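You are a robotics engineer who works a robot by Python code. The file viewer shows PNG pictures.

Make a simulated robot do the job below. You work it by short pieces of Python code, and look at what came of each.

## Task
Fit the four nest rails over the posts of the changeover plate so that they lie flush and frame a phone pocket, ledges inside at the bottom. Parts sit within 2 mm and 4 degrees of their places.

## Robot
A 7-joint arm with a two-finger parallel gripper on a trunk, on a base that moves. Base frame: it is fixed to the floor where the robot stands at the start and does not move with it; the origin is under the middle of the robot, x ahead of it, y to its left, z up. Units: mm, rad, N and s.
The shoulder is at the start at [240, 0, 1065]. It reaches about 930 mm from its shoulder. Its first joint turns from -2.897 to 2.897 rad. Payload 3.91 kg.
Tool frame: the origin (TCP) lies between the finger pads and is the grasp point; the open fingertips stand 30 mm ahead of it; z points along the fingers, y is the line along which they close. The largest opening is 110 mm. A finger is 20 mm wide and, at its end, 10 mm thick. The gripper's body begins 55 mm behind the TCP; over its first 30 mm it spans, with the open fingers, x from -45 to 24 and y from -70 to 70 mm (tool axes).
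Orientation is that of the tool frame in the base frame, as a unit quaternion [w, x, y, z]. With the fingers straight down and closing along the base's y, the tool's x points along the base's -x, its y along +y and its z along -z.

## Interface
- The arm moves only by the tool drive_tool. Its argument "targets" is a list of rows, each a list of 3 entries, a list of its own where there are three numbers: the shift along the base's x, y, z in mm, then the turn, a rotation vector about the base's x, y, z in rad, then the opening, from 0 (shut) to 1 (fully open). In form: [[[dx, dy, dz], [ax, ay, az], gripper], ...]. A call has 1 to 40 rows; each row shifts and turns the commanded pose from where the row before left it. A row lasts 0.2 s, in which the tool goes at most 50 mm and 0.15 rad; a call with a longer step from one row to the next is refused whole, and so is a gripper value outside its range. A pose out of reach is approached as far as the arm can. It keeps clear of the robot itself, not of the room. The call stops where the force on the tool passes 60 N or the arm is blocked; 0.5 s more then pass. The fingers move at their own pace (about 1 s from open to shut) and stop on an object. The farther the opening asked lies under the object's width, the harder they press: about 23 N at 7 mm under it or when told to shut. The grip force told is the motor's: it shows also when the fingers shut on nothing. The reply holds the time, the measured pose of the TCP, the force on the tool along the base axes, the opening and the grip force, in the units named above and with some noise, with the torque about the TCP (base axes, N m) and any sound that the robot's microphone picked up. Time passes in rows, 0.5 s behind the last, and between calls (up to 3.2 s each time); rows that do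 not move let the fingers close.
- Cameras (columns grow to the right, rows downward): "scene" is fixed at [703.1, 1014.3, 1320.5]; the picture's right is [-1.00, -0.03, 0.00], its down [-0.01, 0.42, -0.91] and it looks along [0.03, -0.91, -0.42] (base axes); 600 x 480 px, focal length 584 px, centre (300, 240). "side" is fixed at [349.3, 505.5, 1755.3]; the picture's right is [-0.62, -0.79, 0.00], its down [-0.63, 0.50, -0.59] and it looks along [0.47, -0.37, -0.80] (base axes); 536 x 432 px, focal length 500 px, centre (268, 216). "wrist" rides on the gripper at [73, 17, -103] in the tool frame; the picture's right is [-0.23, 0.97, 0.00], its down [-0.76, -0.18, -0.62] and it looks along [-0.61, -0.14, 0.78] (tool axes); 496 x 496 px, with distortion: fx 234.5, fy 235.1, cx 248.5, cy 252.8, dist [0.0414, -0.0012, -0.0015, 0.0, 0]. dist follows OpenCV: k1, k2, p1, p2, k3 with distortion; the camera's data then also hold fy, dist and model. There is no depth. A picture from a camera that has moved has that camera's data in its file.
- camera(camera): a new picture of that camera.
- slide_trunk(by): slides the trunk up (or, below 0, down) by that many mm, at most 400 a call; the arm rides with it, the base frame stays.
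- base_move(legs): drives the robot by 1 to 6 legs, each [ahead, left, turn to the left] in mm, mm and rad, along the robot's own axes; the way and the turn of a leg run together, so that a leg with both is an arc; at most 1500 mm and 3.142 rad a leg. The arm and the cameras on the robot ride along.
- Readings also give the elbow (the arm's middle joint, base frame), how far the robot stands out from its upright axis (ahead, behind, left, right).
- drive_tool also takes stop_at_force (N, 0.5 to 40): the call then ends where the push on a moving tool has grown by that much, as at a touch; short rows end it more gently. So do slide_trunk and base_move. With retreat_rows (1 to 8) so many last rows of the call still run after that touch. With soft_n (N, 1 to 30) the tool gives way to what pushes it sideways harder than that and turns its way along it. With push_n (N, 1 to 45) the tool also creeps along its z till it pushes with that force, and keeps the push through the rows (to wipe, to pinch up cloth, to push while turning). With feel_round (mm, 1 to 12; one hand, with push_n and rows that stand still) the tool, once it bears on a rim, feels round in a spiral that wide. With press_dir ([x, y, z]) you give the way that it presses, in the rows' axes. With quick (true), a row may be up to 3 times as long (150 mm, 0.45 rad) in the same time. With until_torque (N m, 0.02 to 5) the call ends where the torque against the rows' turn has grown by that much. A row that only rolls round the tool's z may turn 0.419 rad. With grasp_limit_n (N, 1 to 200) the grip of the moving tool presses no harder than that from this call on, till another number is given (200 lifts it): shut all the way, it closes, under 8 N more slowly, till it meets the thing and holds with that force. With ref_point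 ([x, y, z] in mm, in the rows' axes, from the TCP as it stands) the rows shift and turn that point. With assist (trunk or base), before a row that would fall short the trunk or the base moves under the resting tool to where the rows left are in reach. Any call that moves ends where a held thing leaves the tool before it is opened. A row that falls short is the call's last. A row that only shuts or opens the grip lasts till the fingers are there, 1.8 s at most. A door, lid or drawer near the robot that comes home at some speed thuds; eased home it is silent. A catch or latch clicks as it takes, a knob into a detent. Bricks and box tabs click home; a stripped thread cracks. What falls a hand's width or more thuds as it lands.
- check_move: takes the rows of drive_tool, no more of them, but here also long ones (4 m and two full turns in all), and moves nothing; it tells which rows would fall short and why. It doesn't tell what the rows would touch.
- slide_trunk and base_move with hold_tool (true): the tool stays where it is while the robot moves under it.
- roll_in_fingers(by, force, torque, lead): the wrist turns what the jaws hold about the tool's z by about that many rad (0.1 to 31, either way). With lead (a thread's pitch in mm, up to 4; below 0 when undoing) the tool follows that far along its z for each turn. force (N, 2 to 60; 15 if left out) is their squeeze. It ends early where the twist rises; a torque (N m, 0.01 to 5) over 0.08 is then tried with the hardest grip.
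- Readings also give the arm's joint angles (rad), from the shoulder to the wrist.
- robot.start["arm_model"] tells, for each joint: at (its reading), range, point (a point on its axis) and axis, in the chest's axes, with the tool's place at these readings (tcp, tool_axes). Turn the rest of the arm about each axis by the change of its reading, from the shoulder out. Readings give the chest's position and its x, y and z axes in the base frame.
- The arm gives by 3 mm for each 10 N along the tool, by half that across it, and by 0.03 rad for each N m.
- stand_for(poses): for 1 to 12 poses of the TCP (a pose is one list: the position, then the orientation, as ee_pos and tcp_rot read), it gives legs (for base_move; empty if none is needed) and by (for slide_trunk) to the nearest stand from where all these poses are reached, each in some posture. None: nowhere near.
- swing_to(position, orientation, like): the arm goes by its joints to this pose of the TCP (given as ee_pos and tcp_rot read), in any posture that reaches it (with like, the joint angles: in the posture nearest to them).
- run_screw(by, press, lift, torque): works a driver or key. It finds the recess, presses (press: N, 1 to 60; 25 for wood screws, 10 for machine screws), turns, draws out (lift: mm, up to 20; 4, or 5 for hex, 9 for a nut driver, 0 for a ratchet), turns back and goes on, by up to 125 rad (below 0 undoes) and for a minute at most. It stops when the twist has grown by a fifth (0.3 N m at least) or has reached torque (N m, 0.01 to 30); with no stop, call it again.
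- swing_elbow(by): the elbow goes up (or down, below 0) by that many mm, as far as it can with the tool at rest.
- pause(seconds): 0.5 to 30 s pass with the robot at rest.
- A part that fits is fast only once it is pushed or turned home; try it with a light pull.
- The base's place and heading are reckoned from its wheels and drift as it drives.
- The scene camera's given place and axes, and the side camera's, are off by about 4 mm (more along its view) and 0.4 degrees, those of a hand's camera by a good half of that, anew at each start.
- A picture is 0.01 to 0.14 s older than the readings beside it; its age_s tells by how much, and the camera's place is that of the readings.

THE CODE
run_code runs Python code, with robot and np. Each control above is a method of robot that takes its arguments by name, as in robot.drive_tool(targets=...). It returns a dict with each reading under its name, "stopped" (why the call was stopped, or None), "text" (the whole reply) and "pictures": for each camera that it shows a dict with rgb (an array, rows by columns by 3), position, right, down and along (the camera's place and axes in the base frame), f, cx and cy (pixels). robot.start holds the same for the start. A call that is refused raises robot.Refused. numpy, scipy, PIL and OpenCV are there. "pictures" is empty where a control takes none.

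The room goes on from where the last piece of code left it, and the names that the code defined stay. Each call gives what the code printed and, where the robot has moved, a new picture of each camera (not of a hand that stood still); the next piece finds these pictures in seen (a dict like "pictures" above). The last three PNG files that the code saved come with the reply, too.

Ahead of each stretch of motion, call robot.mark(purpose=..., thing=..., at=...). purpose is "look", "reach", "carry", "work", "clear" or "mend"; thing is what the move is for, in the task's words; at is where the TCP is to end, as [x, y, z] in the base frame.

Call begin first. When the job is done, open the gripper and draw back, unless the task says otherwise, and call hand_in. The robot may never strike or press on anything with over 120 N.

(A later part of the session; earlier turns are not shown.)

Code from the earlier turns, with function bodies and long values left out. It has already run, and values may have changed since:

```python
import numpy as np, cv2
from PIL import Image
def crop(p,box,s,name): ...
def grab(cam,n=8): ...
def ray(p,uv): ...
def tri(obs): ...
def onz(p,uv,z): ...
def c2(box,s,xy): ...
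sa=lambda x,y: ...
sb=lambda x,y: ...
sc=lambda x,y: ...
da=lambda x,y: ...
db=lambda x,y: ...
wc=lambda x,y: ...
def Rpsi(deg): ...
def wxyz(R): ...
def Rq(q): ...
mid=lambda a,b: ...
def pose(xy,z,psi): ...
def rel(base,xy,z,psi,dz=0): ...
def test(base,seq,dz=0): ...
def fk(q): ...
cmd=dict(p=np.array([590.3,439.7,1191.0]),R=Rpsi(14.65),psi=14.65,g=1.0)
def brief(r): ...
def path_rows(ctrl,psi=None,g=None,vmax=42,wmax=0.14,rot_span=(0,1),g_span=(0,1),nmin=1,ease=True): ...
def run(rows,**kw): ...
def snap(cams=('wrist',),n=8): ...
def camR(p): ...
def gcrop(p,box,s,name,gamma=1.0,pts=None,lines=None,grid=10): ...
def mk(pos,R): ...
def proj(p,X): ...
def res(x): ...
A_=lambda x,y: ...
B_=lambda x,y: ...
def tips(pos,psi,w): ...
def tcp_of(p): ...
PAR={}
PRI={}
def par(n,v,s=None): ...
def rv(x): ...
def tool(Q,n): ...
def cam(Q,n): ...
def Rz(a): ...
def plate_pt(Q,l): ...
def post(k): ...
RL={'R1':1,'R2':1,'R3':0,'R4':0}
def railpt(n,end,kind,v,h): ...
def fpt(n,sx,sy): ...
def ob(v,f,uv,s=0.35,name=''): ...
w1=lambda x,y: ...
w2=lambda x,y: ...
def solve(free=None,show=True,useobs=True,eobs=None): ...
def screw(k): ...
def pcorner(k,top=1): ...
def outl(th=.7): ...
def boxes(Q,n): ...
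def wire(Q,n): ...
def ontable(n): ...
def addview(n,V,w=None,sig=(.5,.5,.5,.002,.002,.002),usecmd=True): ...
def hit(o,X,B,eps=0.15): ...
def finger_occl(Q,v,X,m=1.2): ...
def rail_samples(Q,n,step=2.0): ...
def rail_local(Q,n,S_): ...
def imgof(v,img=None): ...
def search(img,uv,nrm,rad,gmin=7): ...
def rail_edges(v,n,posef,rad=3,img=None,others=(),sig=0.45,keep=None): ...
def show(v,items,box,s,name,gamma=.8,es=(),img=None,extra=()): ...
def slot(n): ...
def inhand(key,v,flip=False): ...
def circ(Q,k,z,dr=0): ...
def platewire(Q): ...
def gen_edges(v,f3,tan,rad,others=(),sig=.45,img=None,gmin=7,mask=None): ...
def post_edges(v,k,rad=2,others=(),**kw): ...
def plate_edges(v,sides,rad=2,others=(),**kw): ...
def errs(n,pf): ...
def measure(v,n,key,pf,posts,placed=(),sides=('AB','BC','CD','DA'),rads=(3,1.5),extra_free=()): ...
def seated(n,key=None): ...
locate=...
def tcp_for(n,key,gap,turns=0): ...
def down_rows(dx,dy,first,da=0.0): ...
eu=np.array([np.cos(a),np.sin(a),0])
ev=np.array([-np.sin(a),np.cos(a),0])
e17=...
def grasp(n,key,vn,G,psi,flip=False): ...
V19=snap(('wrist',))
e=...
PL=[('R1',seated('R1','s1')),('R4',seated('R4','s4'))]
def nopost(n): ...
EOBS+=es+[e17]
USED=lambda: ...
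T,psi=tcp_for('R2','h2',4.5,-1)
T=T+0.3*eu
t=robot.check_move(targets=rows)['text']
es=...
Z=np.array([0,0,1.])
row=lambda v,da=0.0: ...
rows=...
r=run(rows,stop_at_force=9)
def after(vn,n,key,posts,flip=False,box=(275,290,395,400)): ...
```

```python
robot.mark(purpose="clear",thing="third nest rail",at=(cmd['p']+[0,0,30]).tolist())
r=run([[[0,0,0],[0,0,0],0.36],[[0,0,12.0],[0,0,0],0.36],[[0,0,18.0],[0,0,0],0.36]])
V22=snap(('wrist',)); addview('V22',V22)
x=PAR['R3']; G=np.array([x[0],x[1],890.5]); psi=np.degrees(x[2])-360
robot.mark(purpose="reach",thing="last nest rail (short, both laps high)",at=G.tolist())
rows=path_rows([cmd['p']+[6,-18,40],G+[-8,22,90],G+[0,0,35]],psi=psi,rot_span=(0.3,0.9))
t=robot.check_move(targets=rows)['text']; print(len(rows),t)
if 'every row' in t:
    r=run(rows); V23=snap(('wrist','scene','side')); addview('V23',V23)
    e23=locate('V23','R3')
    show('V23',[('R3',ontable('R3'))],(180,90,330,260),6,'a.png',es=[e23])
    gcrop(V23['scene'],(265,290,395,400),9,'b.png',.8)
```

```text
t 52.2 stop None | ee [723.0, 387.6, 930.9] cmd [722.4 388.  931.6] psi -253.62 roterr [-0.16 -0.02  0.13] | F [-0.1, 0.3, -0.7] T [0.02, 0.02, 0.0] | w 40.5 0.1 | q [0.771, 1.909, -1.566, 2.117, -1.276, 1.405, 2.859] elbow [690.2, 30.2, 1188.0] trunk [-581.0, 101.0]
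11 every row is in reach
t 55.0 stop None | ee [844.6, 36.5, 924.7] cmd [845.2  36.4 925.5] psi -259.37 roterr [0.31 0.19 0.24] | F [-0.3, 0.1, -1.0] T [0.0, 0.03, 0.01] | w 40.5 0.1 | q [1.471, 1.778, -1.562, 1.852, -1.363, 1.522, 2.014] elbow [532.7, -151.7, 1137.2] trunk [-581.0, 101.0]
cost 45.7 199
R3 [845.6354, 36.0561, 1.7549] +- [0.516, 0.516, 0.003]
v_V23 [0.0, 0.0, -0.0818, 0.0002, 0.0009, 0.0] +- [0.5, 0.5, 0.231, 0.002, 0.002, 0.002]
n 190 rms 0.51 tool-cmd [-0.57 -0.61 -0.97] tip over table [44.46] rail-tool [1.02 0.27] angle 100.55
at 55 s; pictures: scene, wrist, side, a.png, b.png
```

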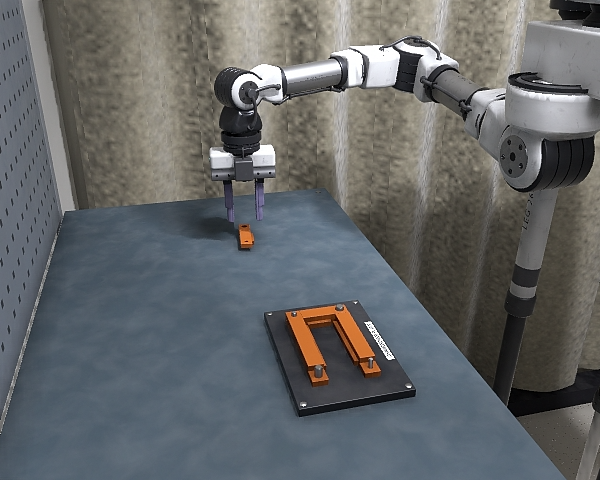

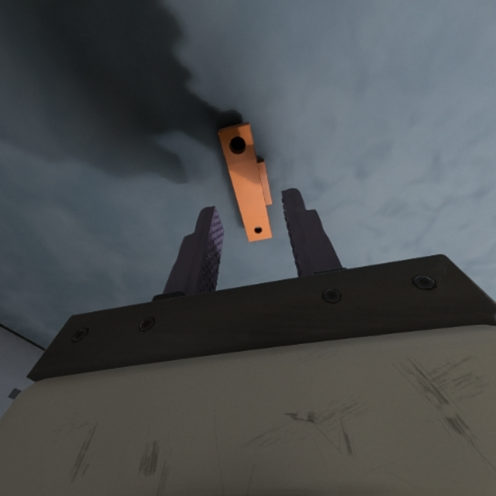

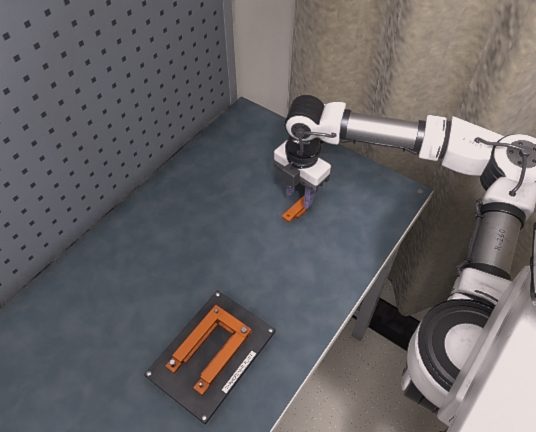

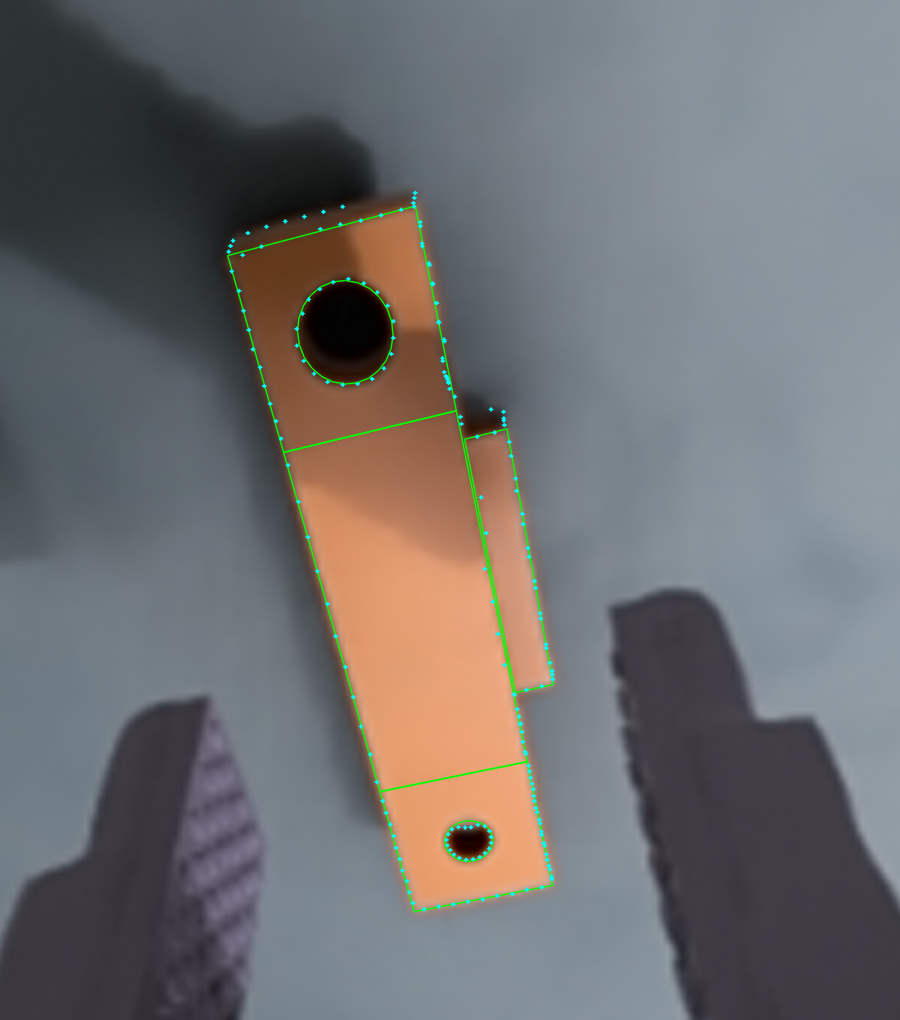

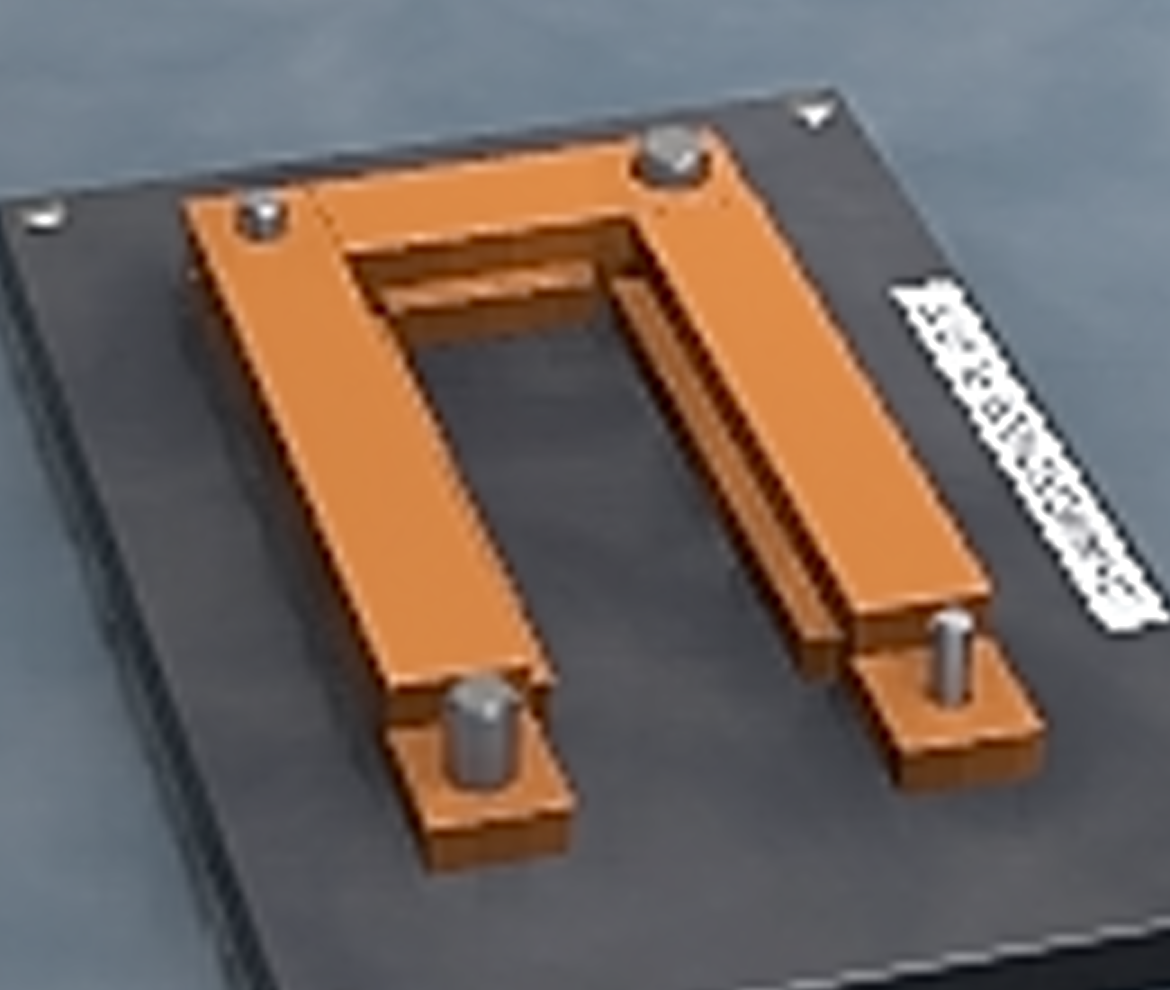

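```python
par('h3',[0,0,39,0,0,0],[2,.5,1,.02,.02,.02])
grasp('R3','h3','V24',cmd['p']+[0.7,0.0,-34.8],-259.5)
par('s2',np.zeros(6),[.3,.3,.05,.001,.001,.004]); PL=PL+[('R2',seated('R2','s2'))]
for rad in (3,1.5):
    es=[rail_edges('V22',n,f,rad,others=[o for o in PL if o[0]!=n],keep=nopost(n)) for n,f in PL]+[post_edges('V22',k,rad) for k in 'ABCD']+[plate_edges('V22',('BC','CD','DA'),rad,PL)]
    solve(['v_V22','s2'],eobs=es,useobs=False,show=False)
EOBS+=es+[e23]
s=solve(USED(),show=('wc','zt','plate','ab','tp','hp','pdia','hd','H','W','lap','s1','s4','s2'))
show('V22',PL,(110,0,430,300),4,'b.png',es=es,extra=platewire(PAR)[4:]);
```

```text
t 55.9 stop None | ee [845.9, 36.8, 890.6] cmd [845.9  36.4 890.7] psi -259.5 roterr [0.15 0.18 0.37] | F [-0.4, 0.3, 0.5] T [-0.03, -0.02, -0.01] | w 40.5 0.0 | q [1.463, 1.74, -1.621, 1.859, -1.417, 1.477, 2.021] elbow [539.4, -154.4, 1126.3] trunk [-581.0, 101.0]
cost 34.6 184
R3 [845.249, 36.5627, 1.7547] +- [0.504, 0.508, 0.002]
v_V24 [0.0, -0.0, -0.4767, -0.0002, 0.0, 0.0] +- [0.5, 0.5, 0.188, 0.002, 0.002, 0.002]
n 175 rms 0.45 tool-cmd [-0.05  0.03 -0.41] tip over table [10.21] rail-tool [-0.58  0.14] angle 100.54
t 56.6 stop None | ee [845.9, 36.8, 890.6] cmd [845.9  36.4 890.7] psi -259.5 roterr [0.15 0.18 0.37] | F [0.9, -0.1, 1.0] T [0.0, -0.05, 0.02] | w 19.2 23.7 | q [1.463, 1.738, -1.621, 1.859, -1.419, 1.477, 2.023] elbow [539.4, -154.4, 1126.3] trunk [-581.0, 101.0]
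cost 27.8 132
h3 [0.1264, -0.0656, 39.618, 0.0128, 0.0085, -0.0025] +- [0.209, 0.139, 0.346, 0.01, 0.006, 0.002]
cost 494.9 2890
wc [-0.5977, -1.5006, -0.4282, 0.0015, -0.0028, 0.0042] +- [0.205, 0.188, 0.294, 0.001, 0.001, 0.001]
zt [850.08] +- [0.306]
plate [690.4302, 377.6873, 0.2875] +- [0.211, 0.218, 0.001]
ab [66.41, 124.48] +- [0.107, 0.189]
tp [11.47] +- [0.238]
hp [21.18] +- [0.138]
W [19.91] +- [0.039]
H [15.92] +- [0.131]
lap [10.44] +- [0.044]
hd [12.48, 8.44, 10.41, 6.57] +- [0.11, 0.094, 0.118, 0.055]
pdia [11.7, 7.8, 9.64, 5.73] +- [0.065, 0.07, 0.059, 0.048]
s1 [0.1468, -0.2514, -0.0002, 0.0, -0.0005, -0.001] +- [0.06, 0.04, 0.047, 0.001, 0.001, 0.001]
s4 [0.1823, -0.3148, 0.0092, -0.0, -0.0003, 0.0002] +- [0.066, 0.047, 0.048, 0.001, 0.001, 0.001]
s2 [-0.3741, -0.0807, -0.0042, 0.0001, 0.0001, -0.0001] +- [0.074, 0.066, 0.049, 0.001, 0.001, 0.001]
at 57 s; pictures: scene, wrist, side, a.png, b.png
```

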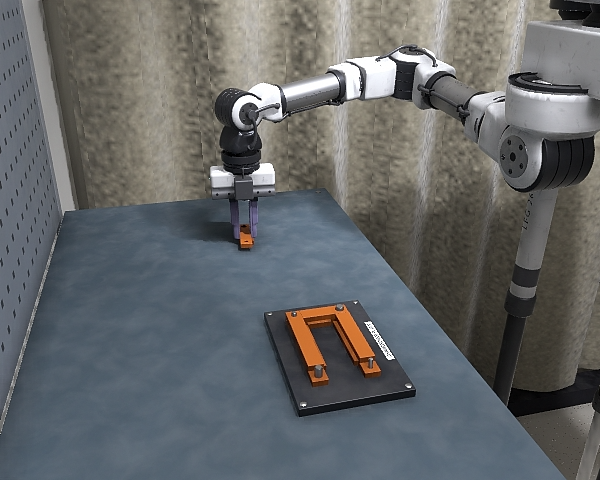

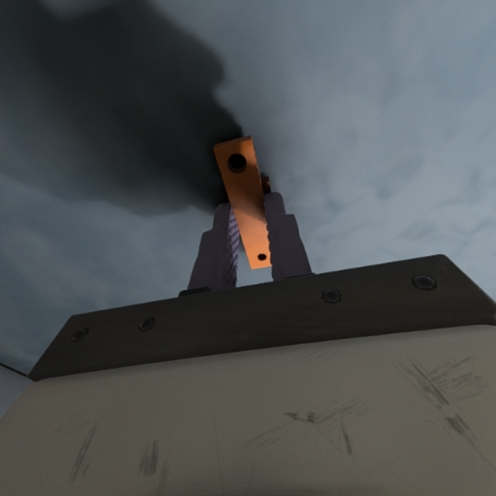

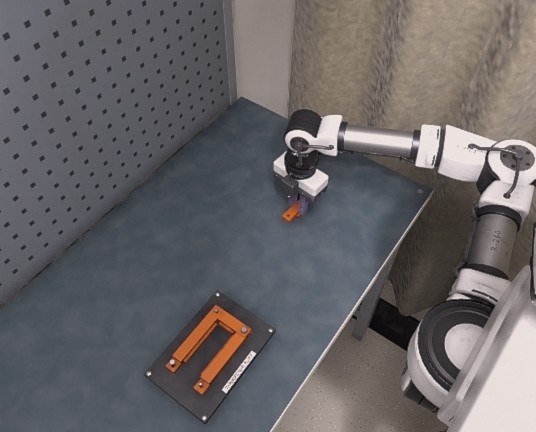

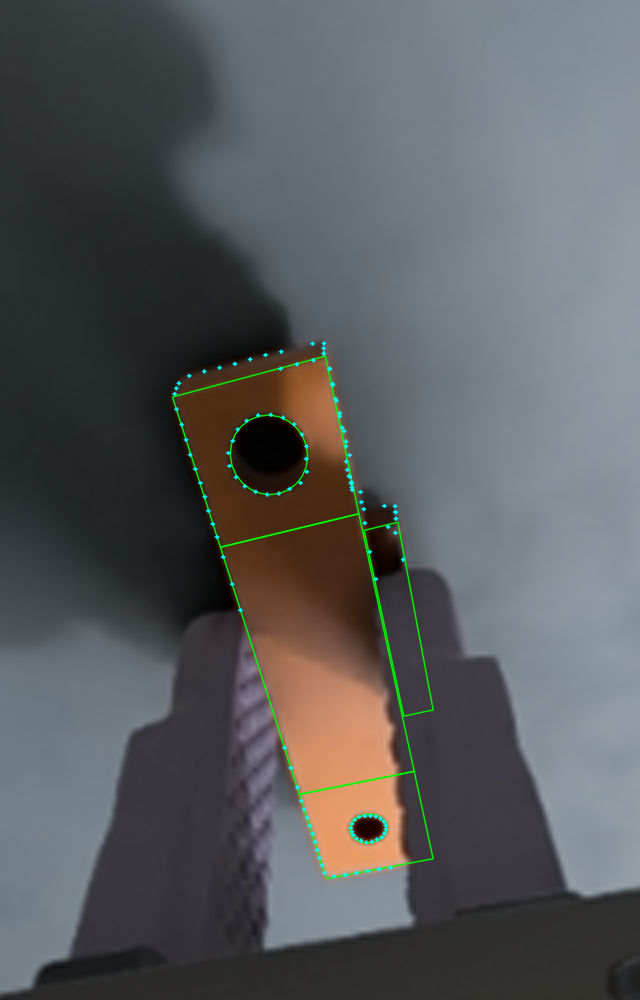

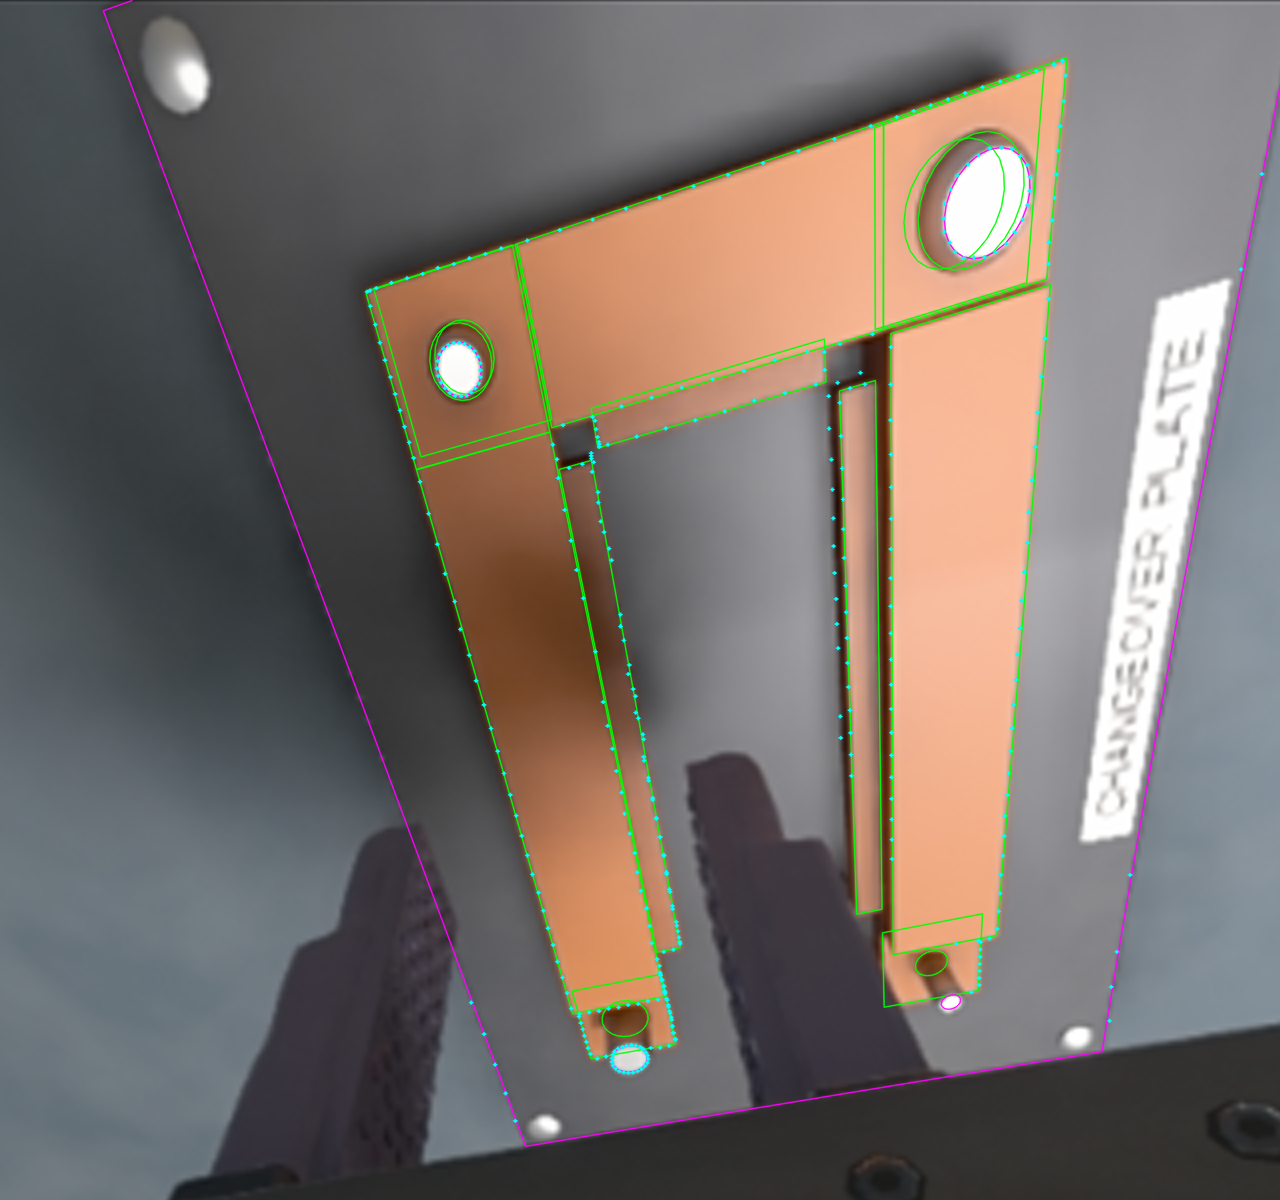

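```python
T,psi=tcp_for('R3','h3',-3.0,0); print(T,psi)
robot.mark(purpose="carry",thing="last nest rail (short, both laps high)",at=(T-[0,0,18]).tolist())
rows=path_rows([cmd['p']+[0,0,70],cmd['p']+[-30,70,100],T+[0,0,78],T+[0,0,55],T],psi=psi,rot_span=(0.05,0.9))
t=robot.check_move(targets=rows)['text']; print(len(rows),t,np.round([x[0] for x in rows[-3:]],1))
if 'every row' in t:
    r=run(rows); V25=snap(('wrist','scene')); addview('V25',V25); H=inhand('h3','V25')
    PRI['h3']=(PAR['h3'].copy(),np.array([.4,.2,.4,.008,.008,.003]))
    es=measure('V25','R3','h3',H,'A',placed=PL,sides=('BC','CD','DA'),rads=(4,2,1.5)); d,dR=errs('R3',H)
    b=(210,132,270,192)
    Image.fromarray(np.hstack([gcrop(V25['wrist'],b,10,None,.7),show('V25',[('R3',H)],b,10,None,.7,extra=platewire(PAR)[4:8])])).save('b.png')
    show('V25',[('R3',H)]+PL,(130,60,496,300),4,'a.png',es=es,extra=platewire(PAR)[4:])
```

```text
[672.67731736 437.27165788 919.35057597] -163.67021838207887
15 every row is in reach [[-13.5  31.3  -8.7]
 [-11.2  25.8 -25.7]
 [ -0.7   1.6 -20.5]]
t 60.0 stop None | ee [671.9, 435.5, 919.0] cmd [672.7 437.3 919.4] psi -163.67 roterr [0.08 0.24 0.11] | F [-0.2, 0.5, -0.8] T [0.03, 0.0, 0.0] | w 19.2 22.9 | q [0.614, 1.777, -1.517, 2.159, -1.367, 1.499, 1.513] elbow [719.9, 79.5, 1142.5] trunk [-581.0, 101.0]
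cost 131.3 450
v_V25 [-0.6173, 0.3778, 0.3735, 0.0042, -0.0001, -0.0015] +- [0.109, 0.13, 0.156, 0.001, 0.002, 0.001]
h3 [0.0923, -0.0637, 39.7341, 0.0087, 0.0101, 0.0005] +- [0.151, 0.104, 0.246, 0.006, 0.004, 0.001]
[(122, 0.49), (17, 1.69), (36, 0.8), (73, 0.24), (81, 0.43), (109, 0.41)]
tool-cmd [-1.25 -0.86  0.71]
post top - hole mouth [[1.41, 0.79, -5.88], [1.42, 0.74, -5.24]] centre [1.37 0.62 2.4 ] dR deg [-1.    0.28  0.04]
at 60 s; pictures: scene, wrist, side, b.png, a.png
```

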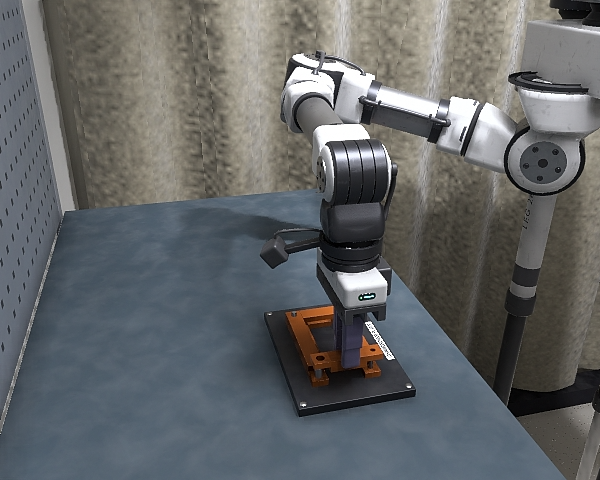

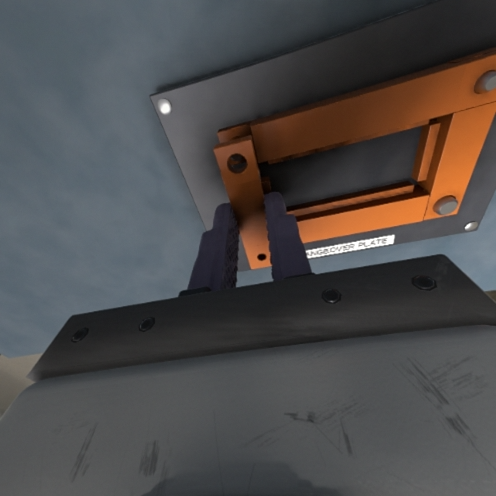

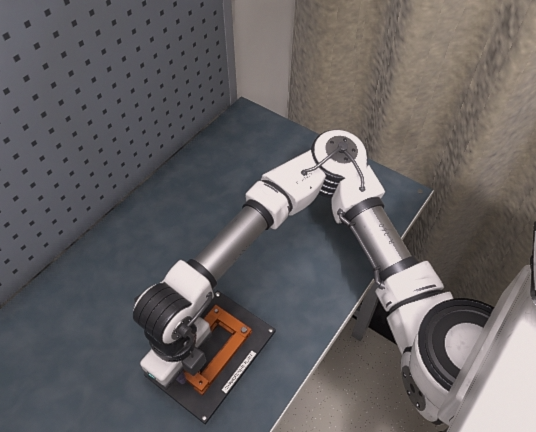

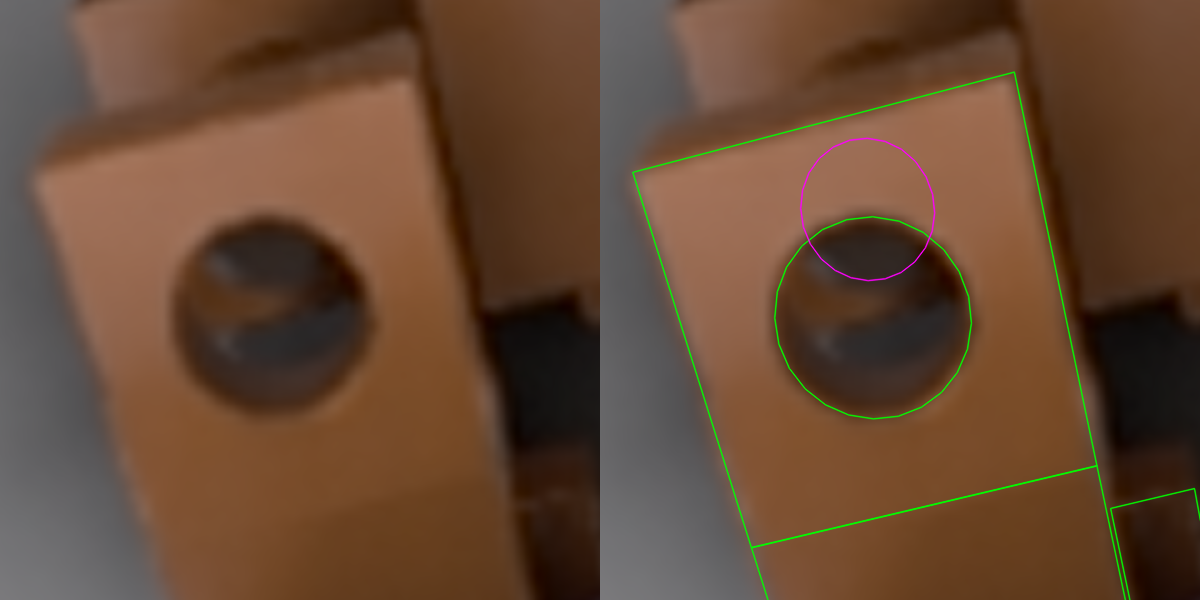

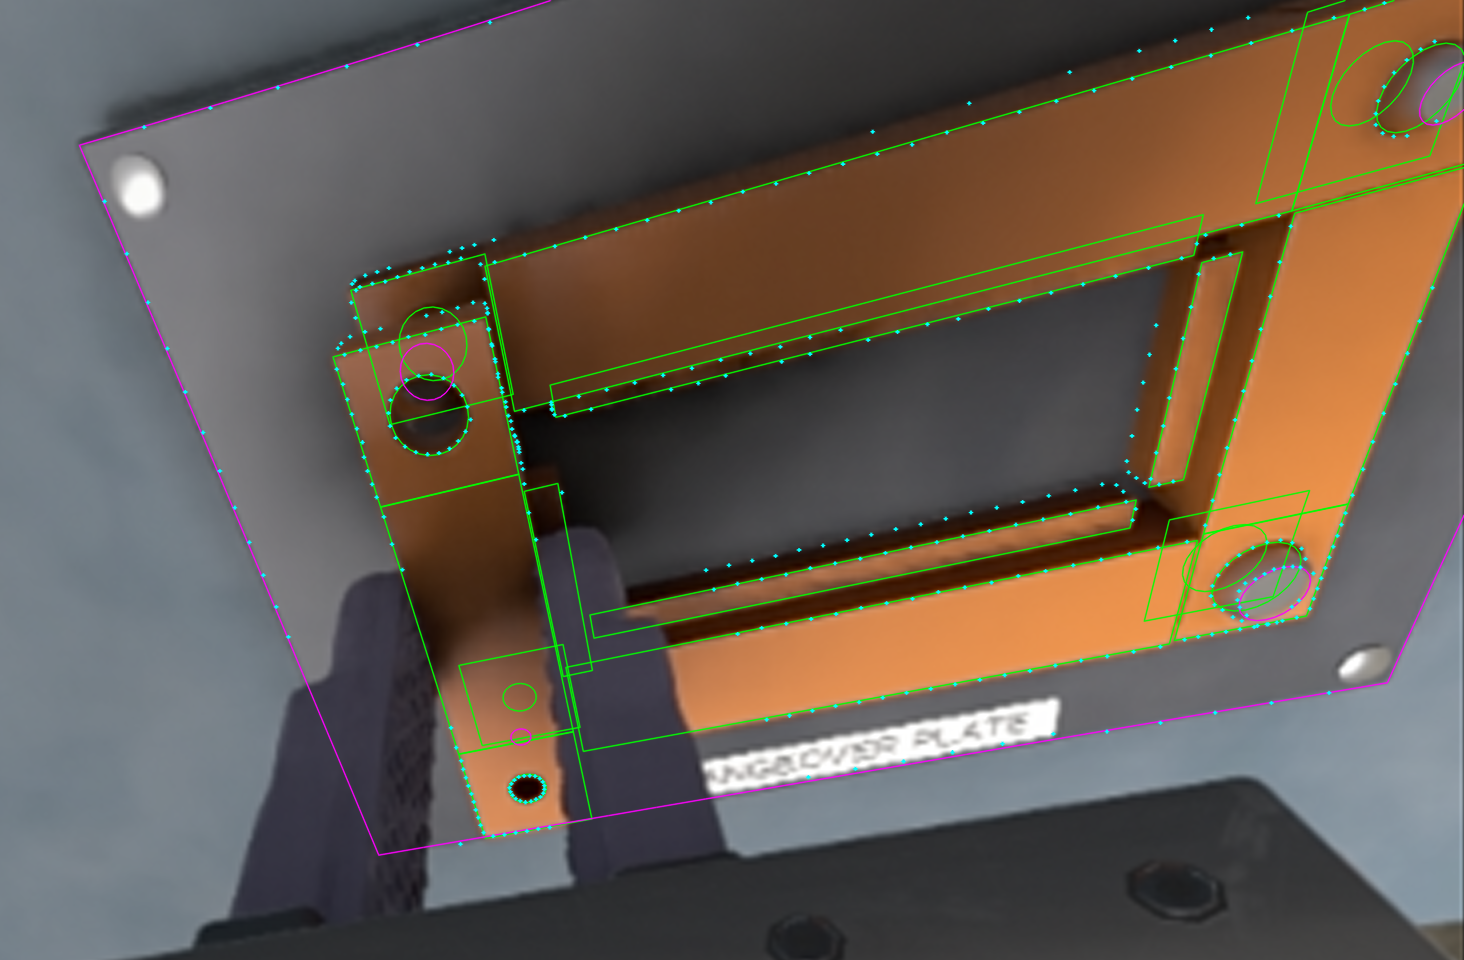

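```python
rows=[row(np.array([1.25,0.65,-3.0]))]+[row(-1.3*Z)]*4+[row(0.25*ev-1.3*Z)]+[row(-1.5*Z)]*2+[row(-2.5*Z)]*2+[row(-1.5*Z)]*5
r=run(rows,stop_at_force=9)
par('h3b',PAR['h3'],[.5,.2,.7,.02,.02,.005]); V26=after('V26','R3','h3b','C')
```

```text
t 63.3 stop stopped in row 14: the force on the tool changed by as much as was asked; the commanded pose now lies on the row's line, as far along as the tool got | ee [673.3, 437.5, 901.8] cmd [673.9 438.2 894.4] psi -163.67 roterr [-0.02  0.11  0.11] | F [0.0, -0.3, 0.7] T [-0.06, 0.01, 0.04] | w 19.2 22.8 | q [0.606, 1.759, -1.559, 2.157, -1.403, 1.477, 1.515] elbow [722.1, 78.5, 1136.3] trunk [-582.0, 100.0]
901.7465610058473
cost 92.6 365
v_V26 [-0.0244, 0.1646, 0.3521, 0.0009, -0.001, -0.0003] +- [0.097, 0.087, 0.22, 0.002, 0.002, 0.001]
h3b [0.341, 0.0252, 39.221, 0.0097, 0.0126, 0.0028] +- [0.221, 0.144, 0.358, 0.01, 0.005, 0.002]
[(116, 0.81), (22, 0.4), (74, 0.32), (68, 0.36), (73, 0.22)]
tool-cmd [-0.48 -0.47  0.35]
post top - hole mouth [[-0.85, -0.27, 11.48], [-0.81, -0.43, 12.31]] centre [-0.9  -0.46 19.86] dR deg [-0.83  0.5   0.13]
at 63 s; pictures: scene, wrist, side, a.png, b.png
```

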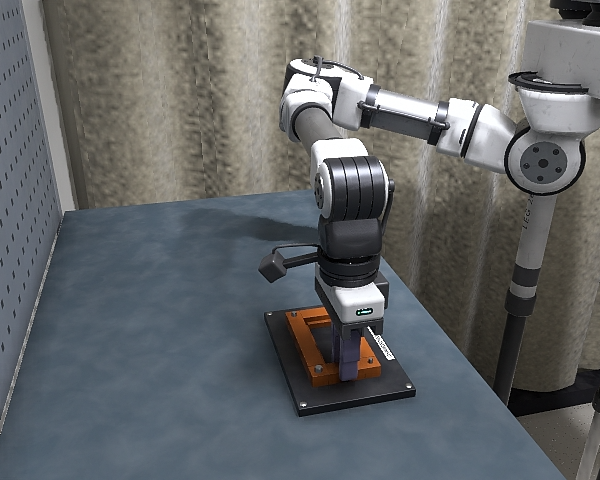

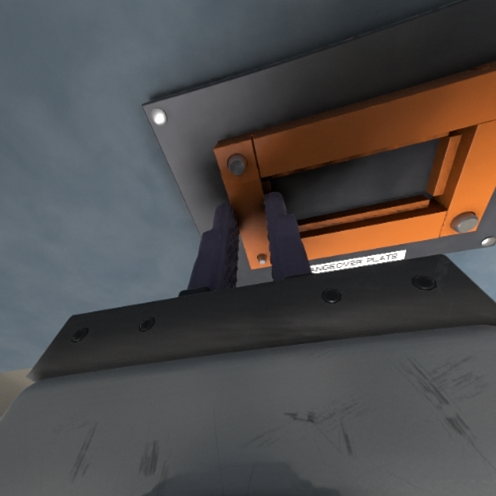

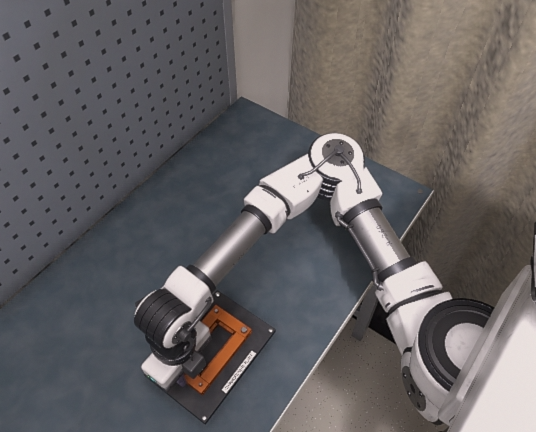

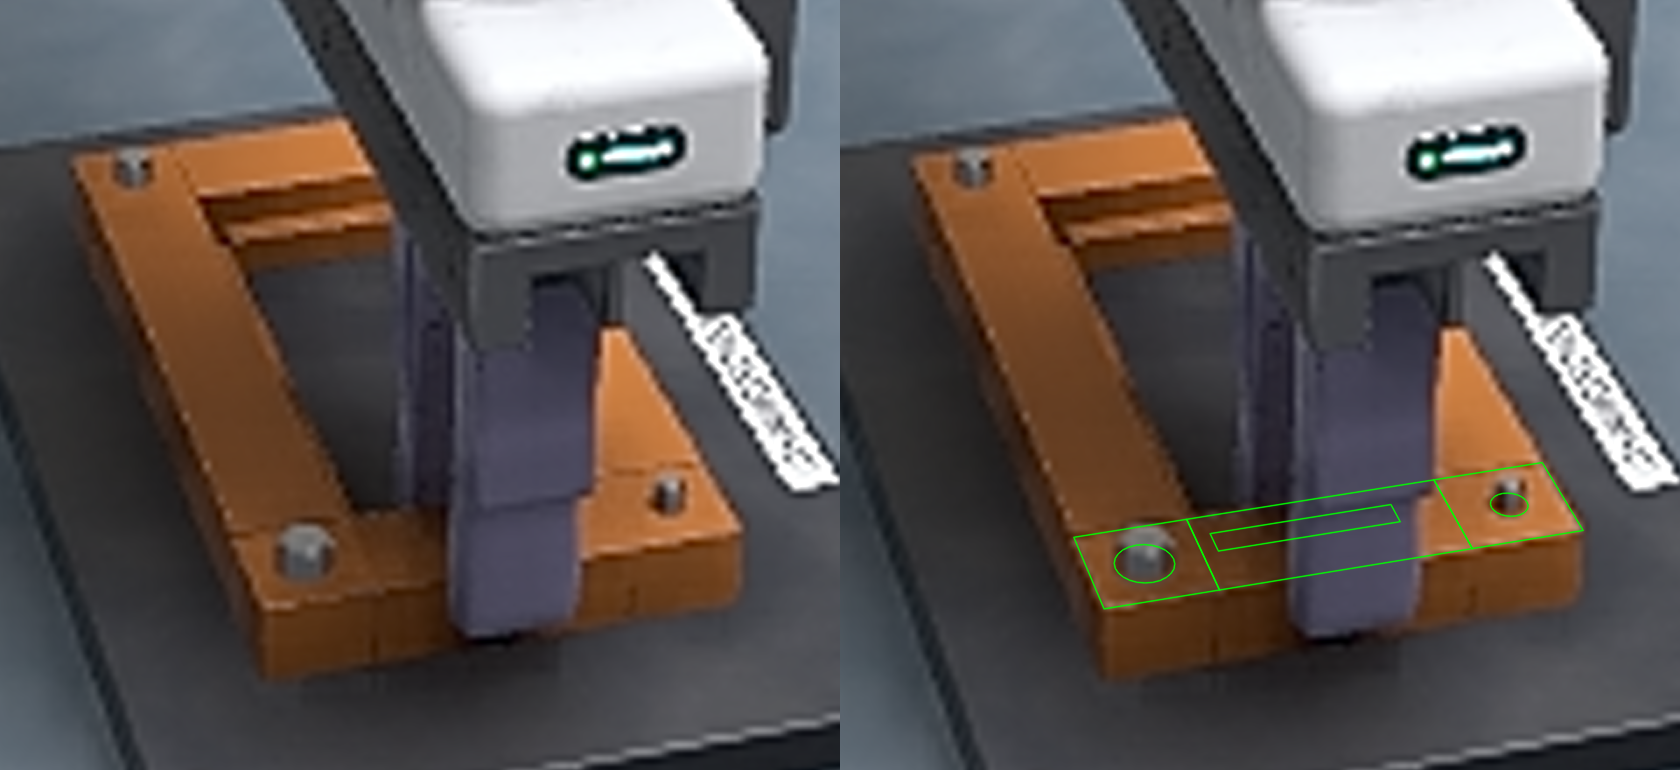

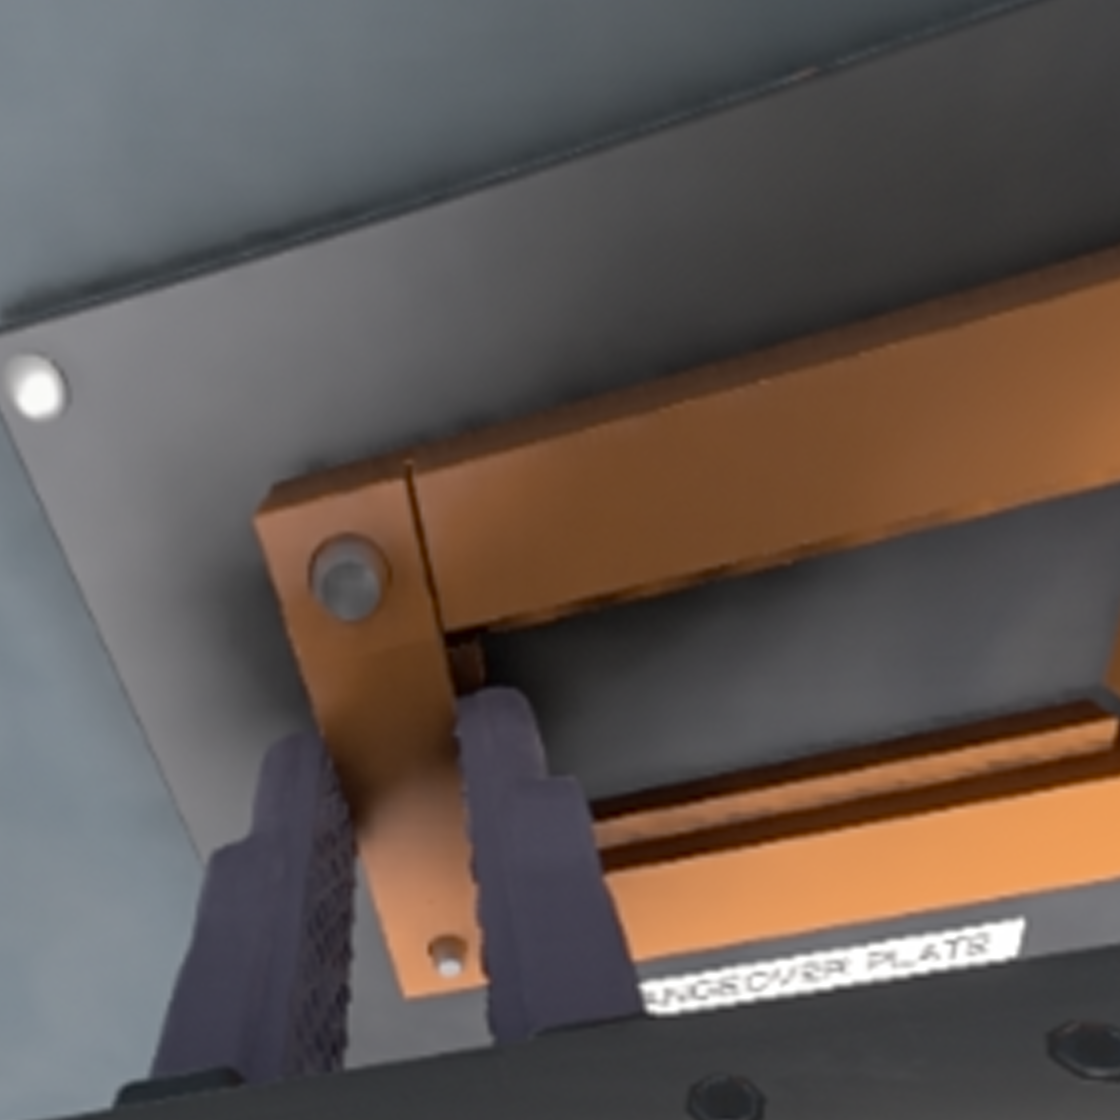

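```python
robot.mark(purpose="clear",thing="last nest rail",at=(cmd['p']+[0,0,150]).tolist())
r=run([[[0,0,0],[0,0,0],0.36],[[0,0,12.0],[0,0,0],0.36],[[0,0,28.0],[0,0,0],0.36],[[0,0,40.0],[0,0,0],0.6],[[0,0,40.0],[0,0,0],1.0],[[0,0,30.0],[0,0,0],1.0]])
V27=snap(('wrist','scene','side')); addview('V27',V27)
par('s3',np.zeros(6),[.3,.3,.05,.001,.001,.006]); ALL=PL+[('R3',seated('R3','s3'))]
for it,rad in enumerate((3,1.5,1.5)):
    es=[]
    for v,img in (('V27',None),('scene',V27['scene']['f32']),('side',V27['side']['f32'])):
        if v=='side': continue
        es+=[rail_edges(v,n,f,rad,img=img,others=[o for o in ALL if o[0]!=n],keep=nopost(n)) for n,f in ALL]
    es+=[post_edges('V27',k,rad) for k in 'ABCD']+[plate_edges('V27',('AB','BC','CD','DA'),rad,ALL)]
    if it==2:
        for k in ('s1','s2','s3','s4'): PRI[k]=(np.zeros(6),np.array([3,3,3,.05,.05,.05]))
    solve(['v_V27']+(['s1','s2','s3','s4'] if it==2 else []),eobs=es,useobs=False,show=False)
for k in ('s1','s4','s2','s3'): print(k,'mm',PAR[k][:3].round(2),'deg',np.degrees(PAR[k][3:]).round(2))
gcrop(V27['scene'],(255,285,425,425),7,'a.png',.8); gcrop(V27['wrist'],(185,40,385,180),6,'b.png',.8);
```

```text
t 65.4 stop None | ee [676.0, 437.3, 1050.7] cmd [ 673.9  438.2 1051.7] psi -163.67 roterr [-0.21 -0.15  0.22] | F [-0.3, 0.3, 0.8] T [-0.01, 0.02, 0.0] | w 109.7 0.1 | q [0.62, 1.927, -1.26, 2.018, -1.115, 1.681, 1.45] elbow [700.6, 81.0, 1201.5] trunk [-582.0, 100.0]
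s1 mm [-0.16 -0.34  0.57] deg [-1.33 -0.16 -0.04]
s4 mm [ 0.07 -0.66  0.16] deg [-1.63 -0.26  0.18]
s2 mm [-0.29  0.01  0.32] deg [ 0.45  0.07 -0.02]
s3 mm [-0.23 -0.11  0.24] deg [ 0.93 -0.39  0.03]
at 65 s; pictures: scene, wrist, side, a.png, b.png
```

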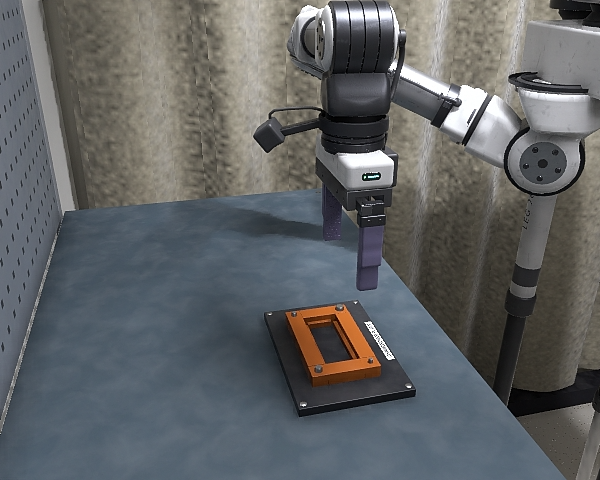

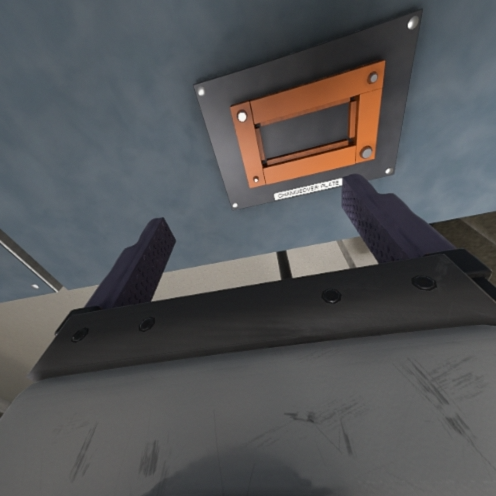

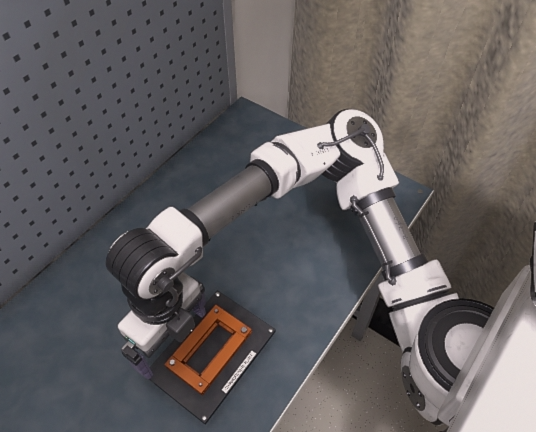

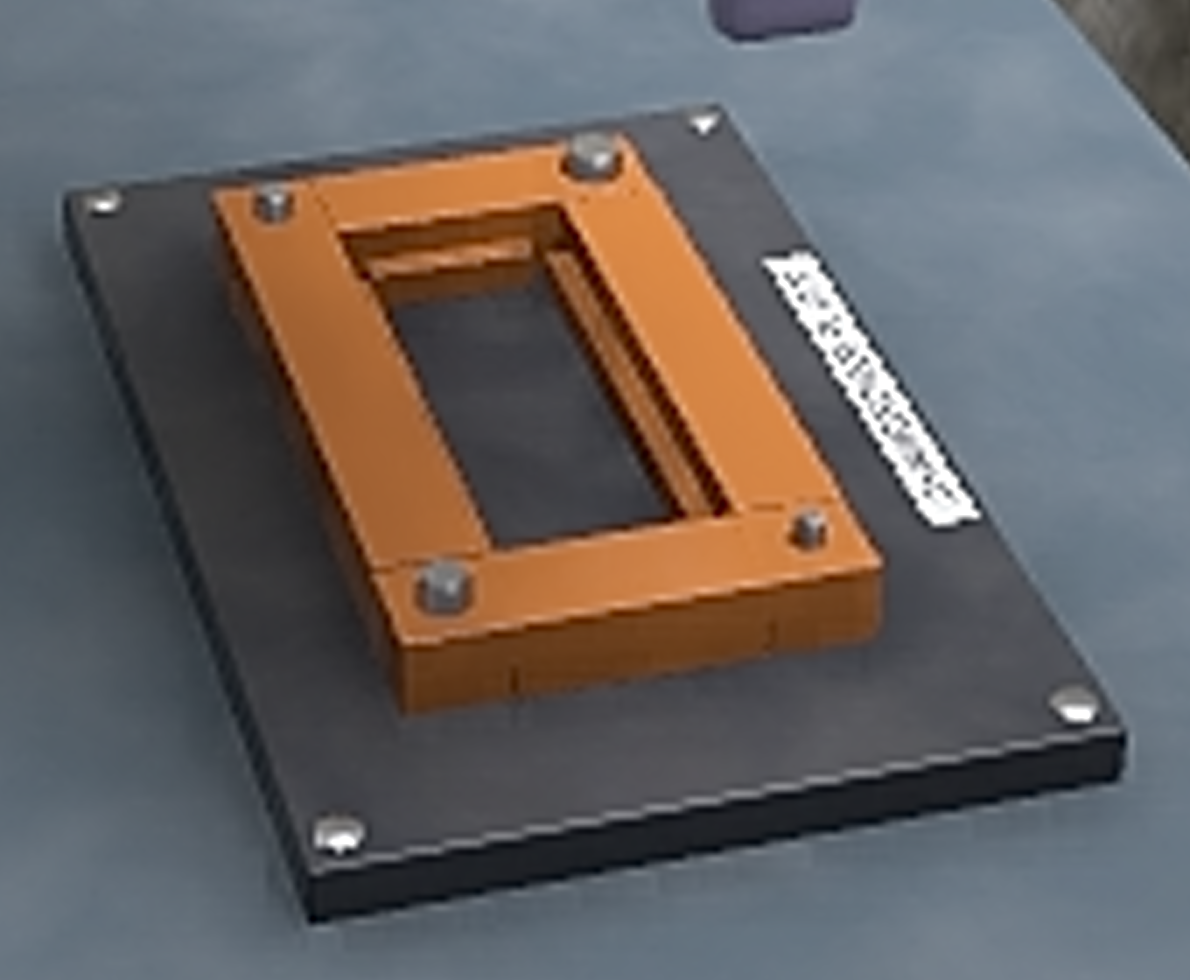

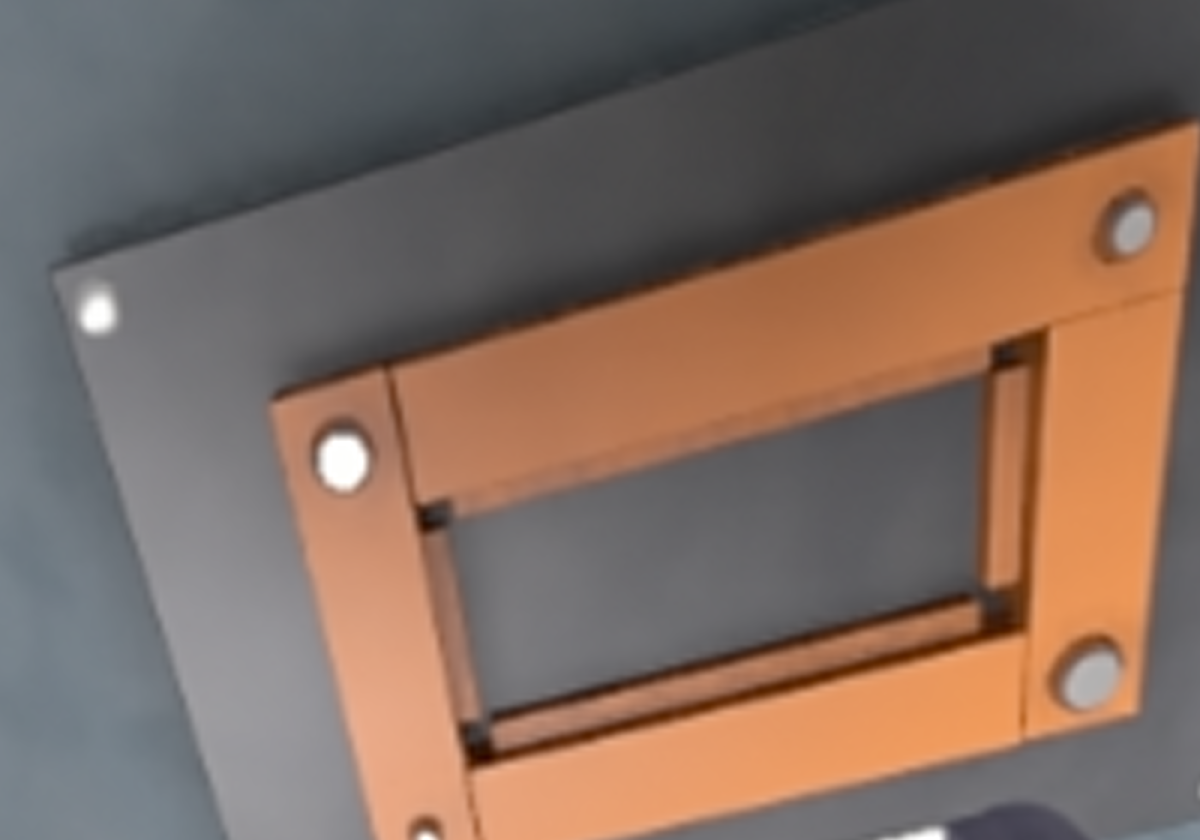

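Request:
hand_in()

```text
Handed in.
```

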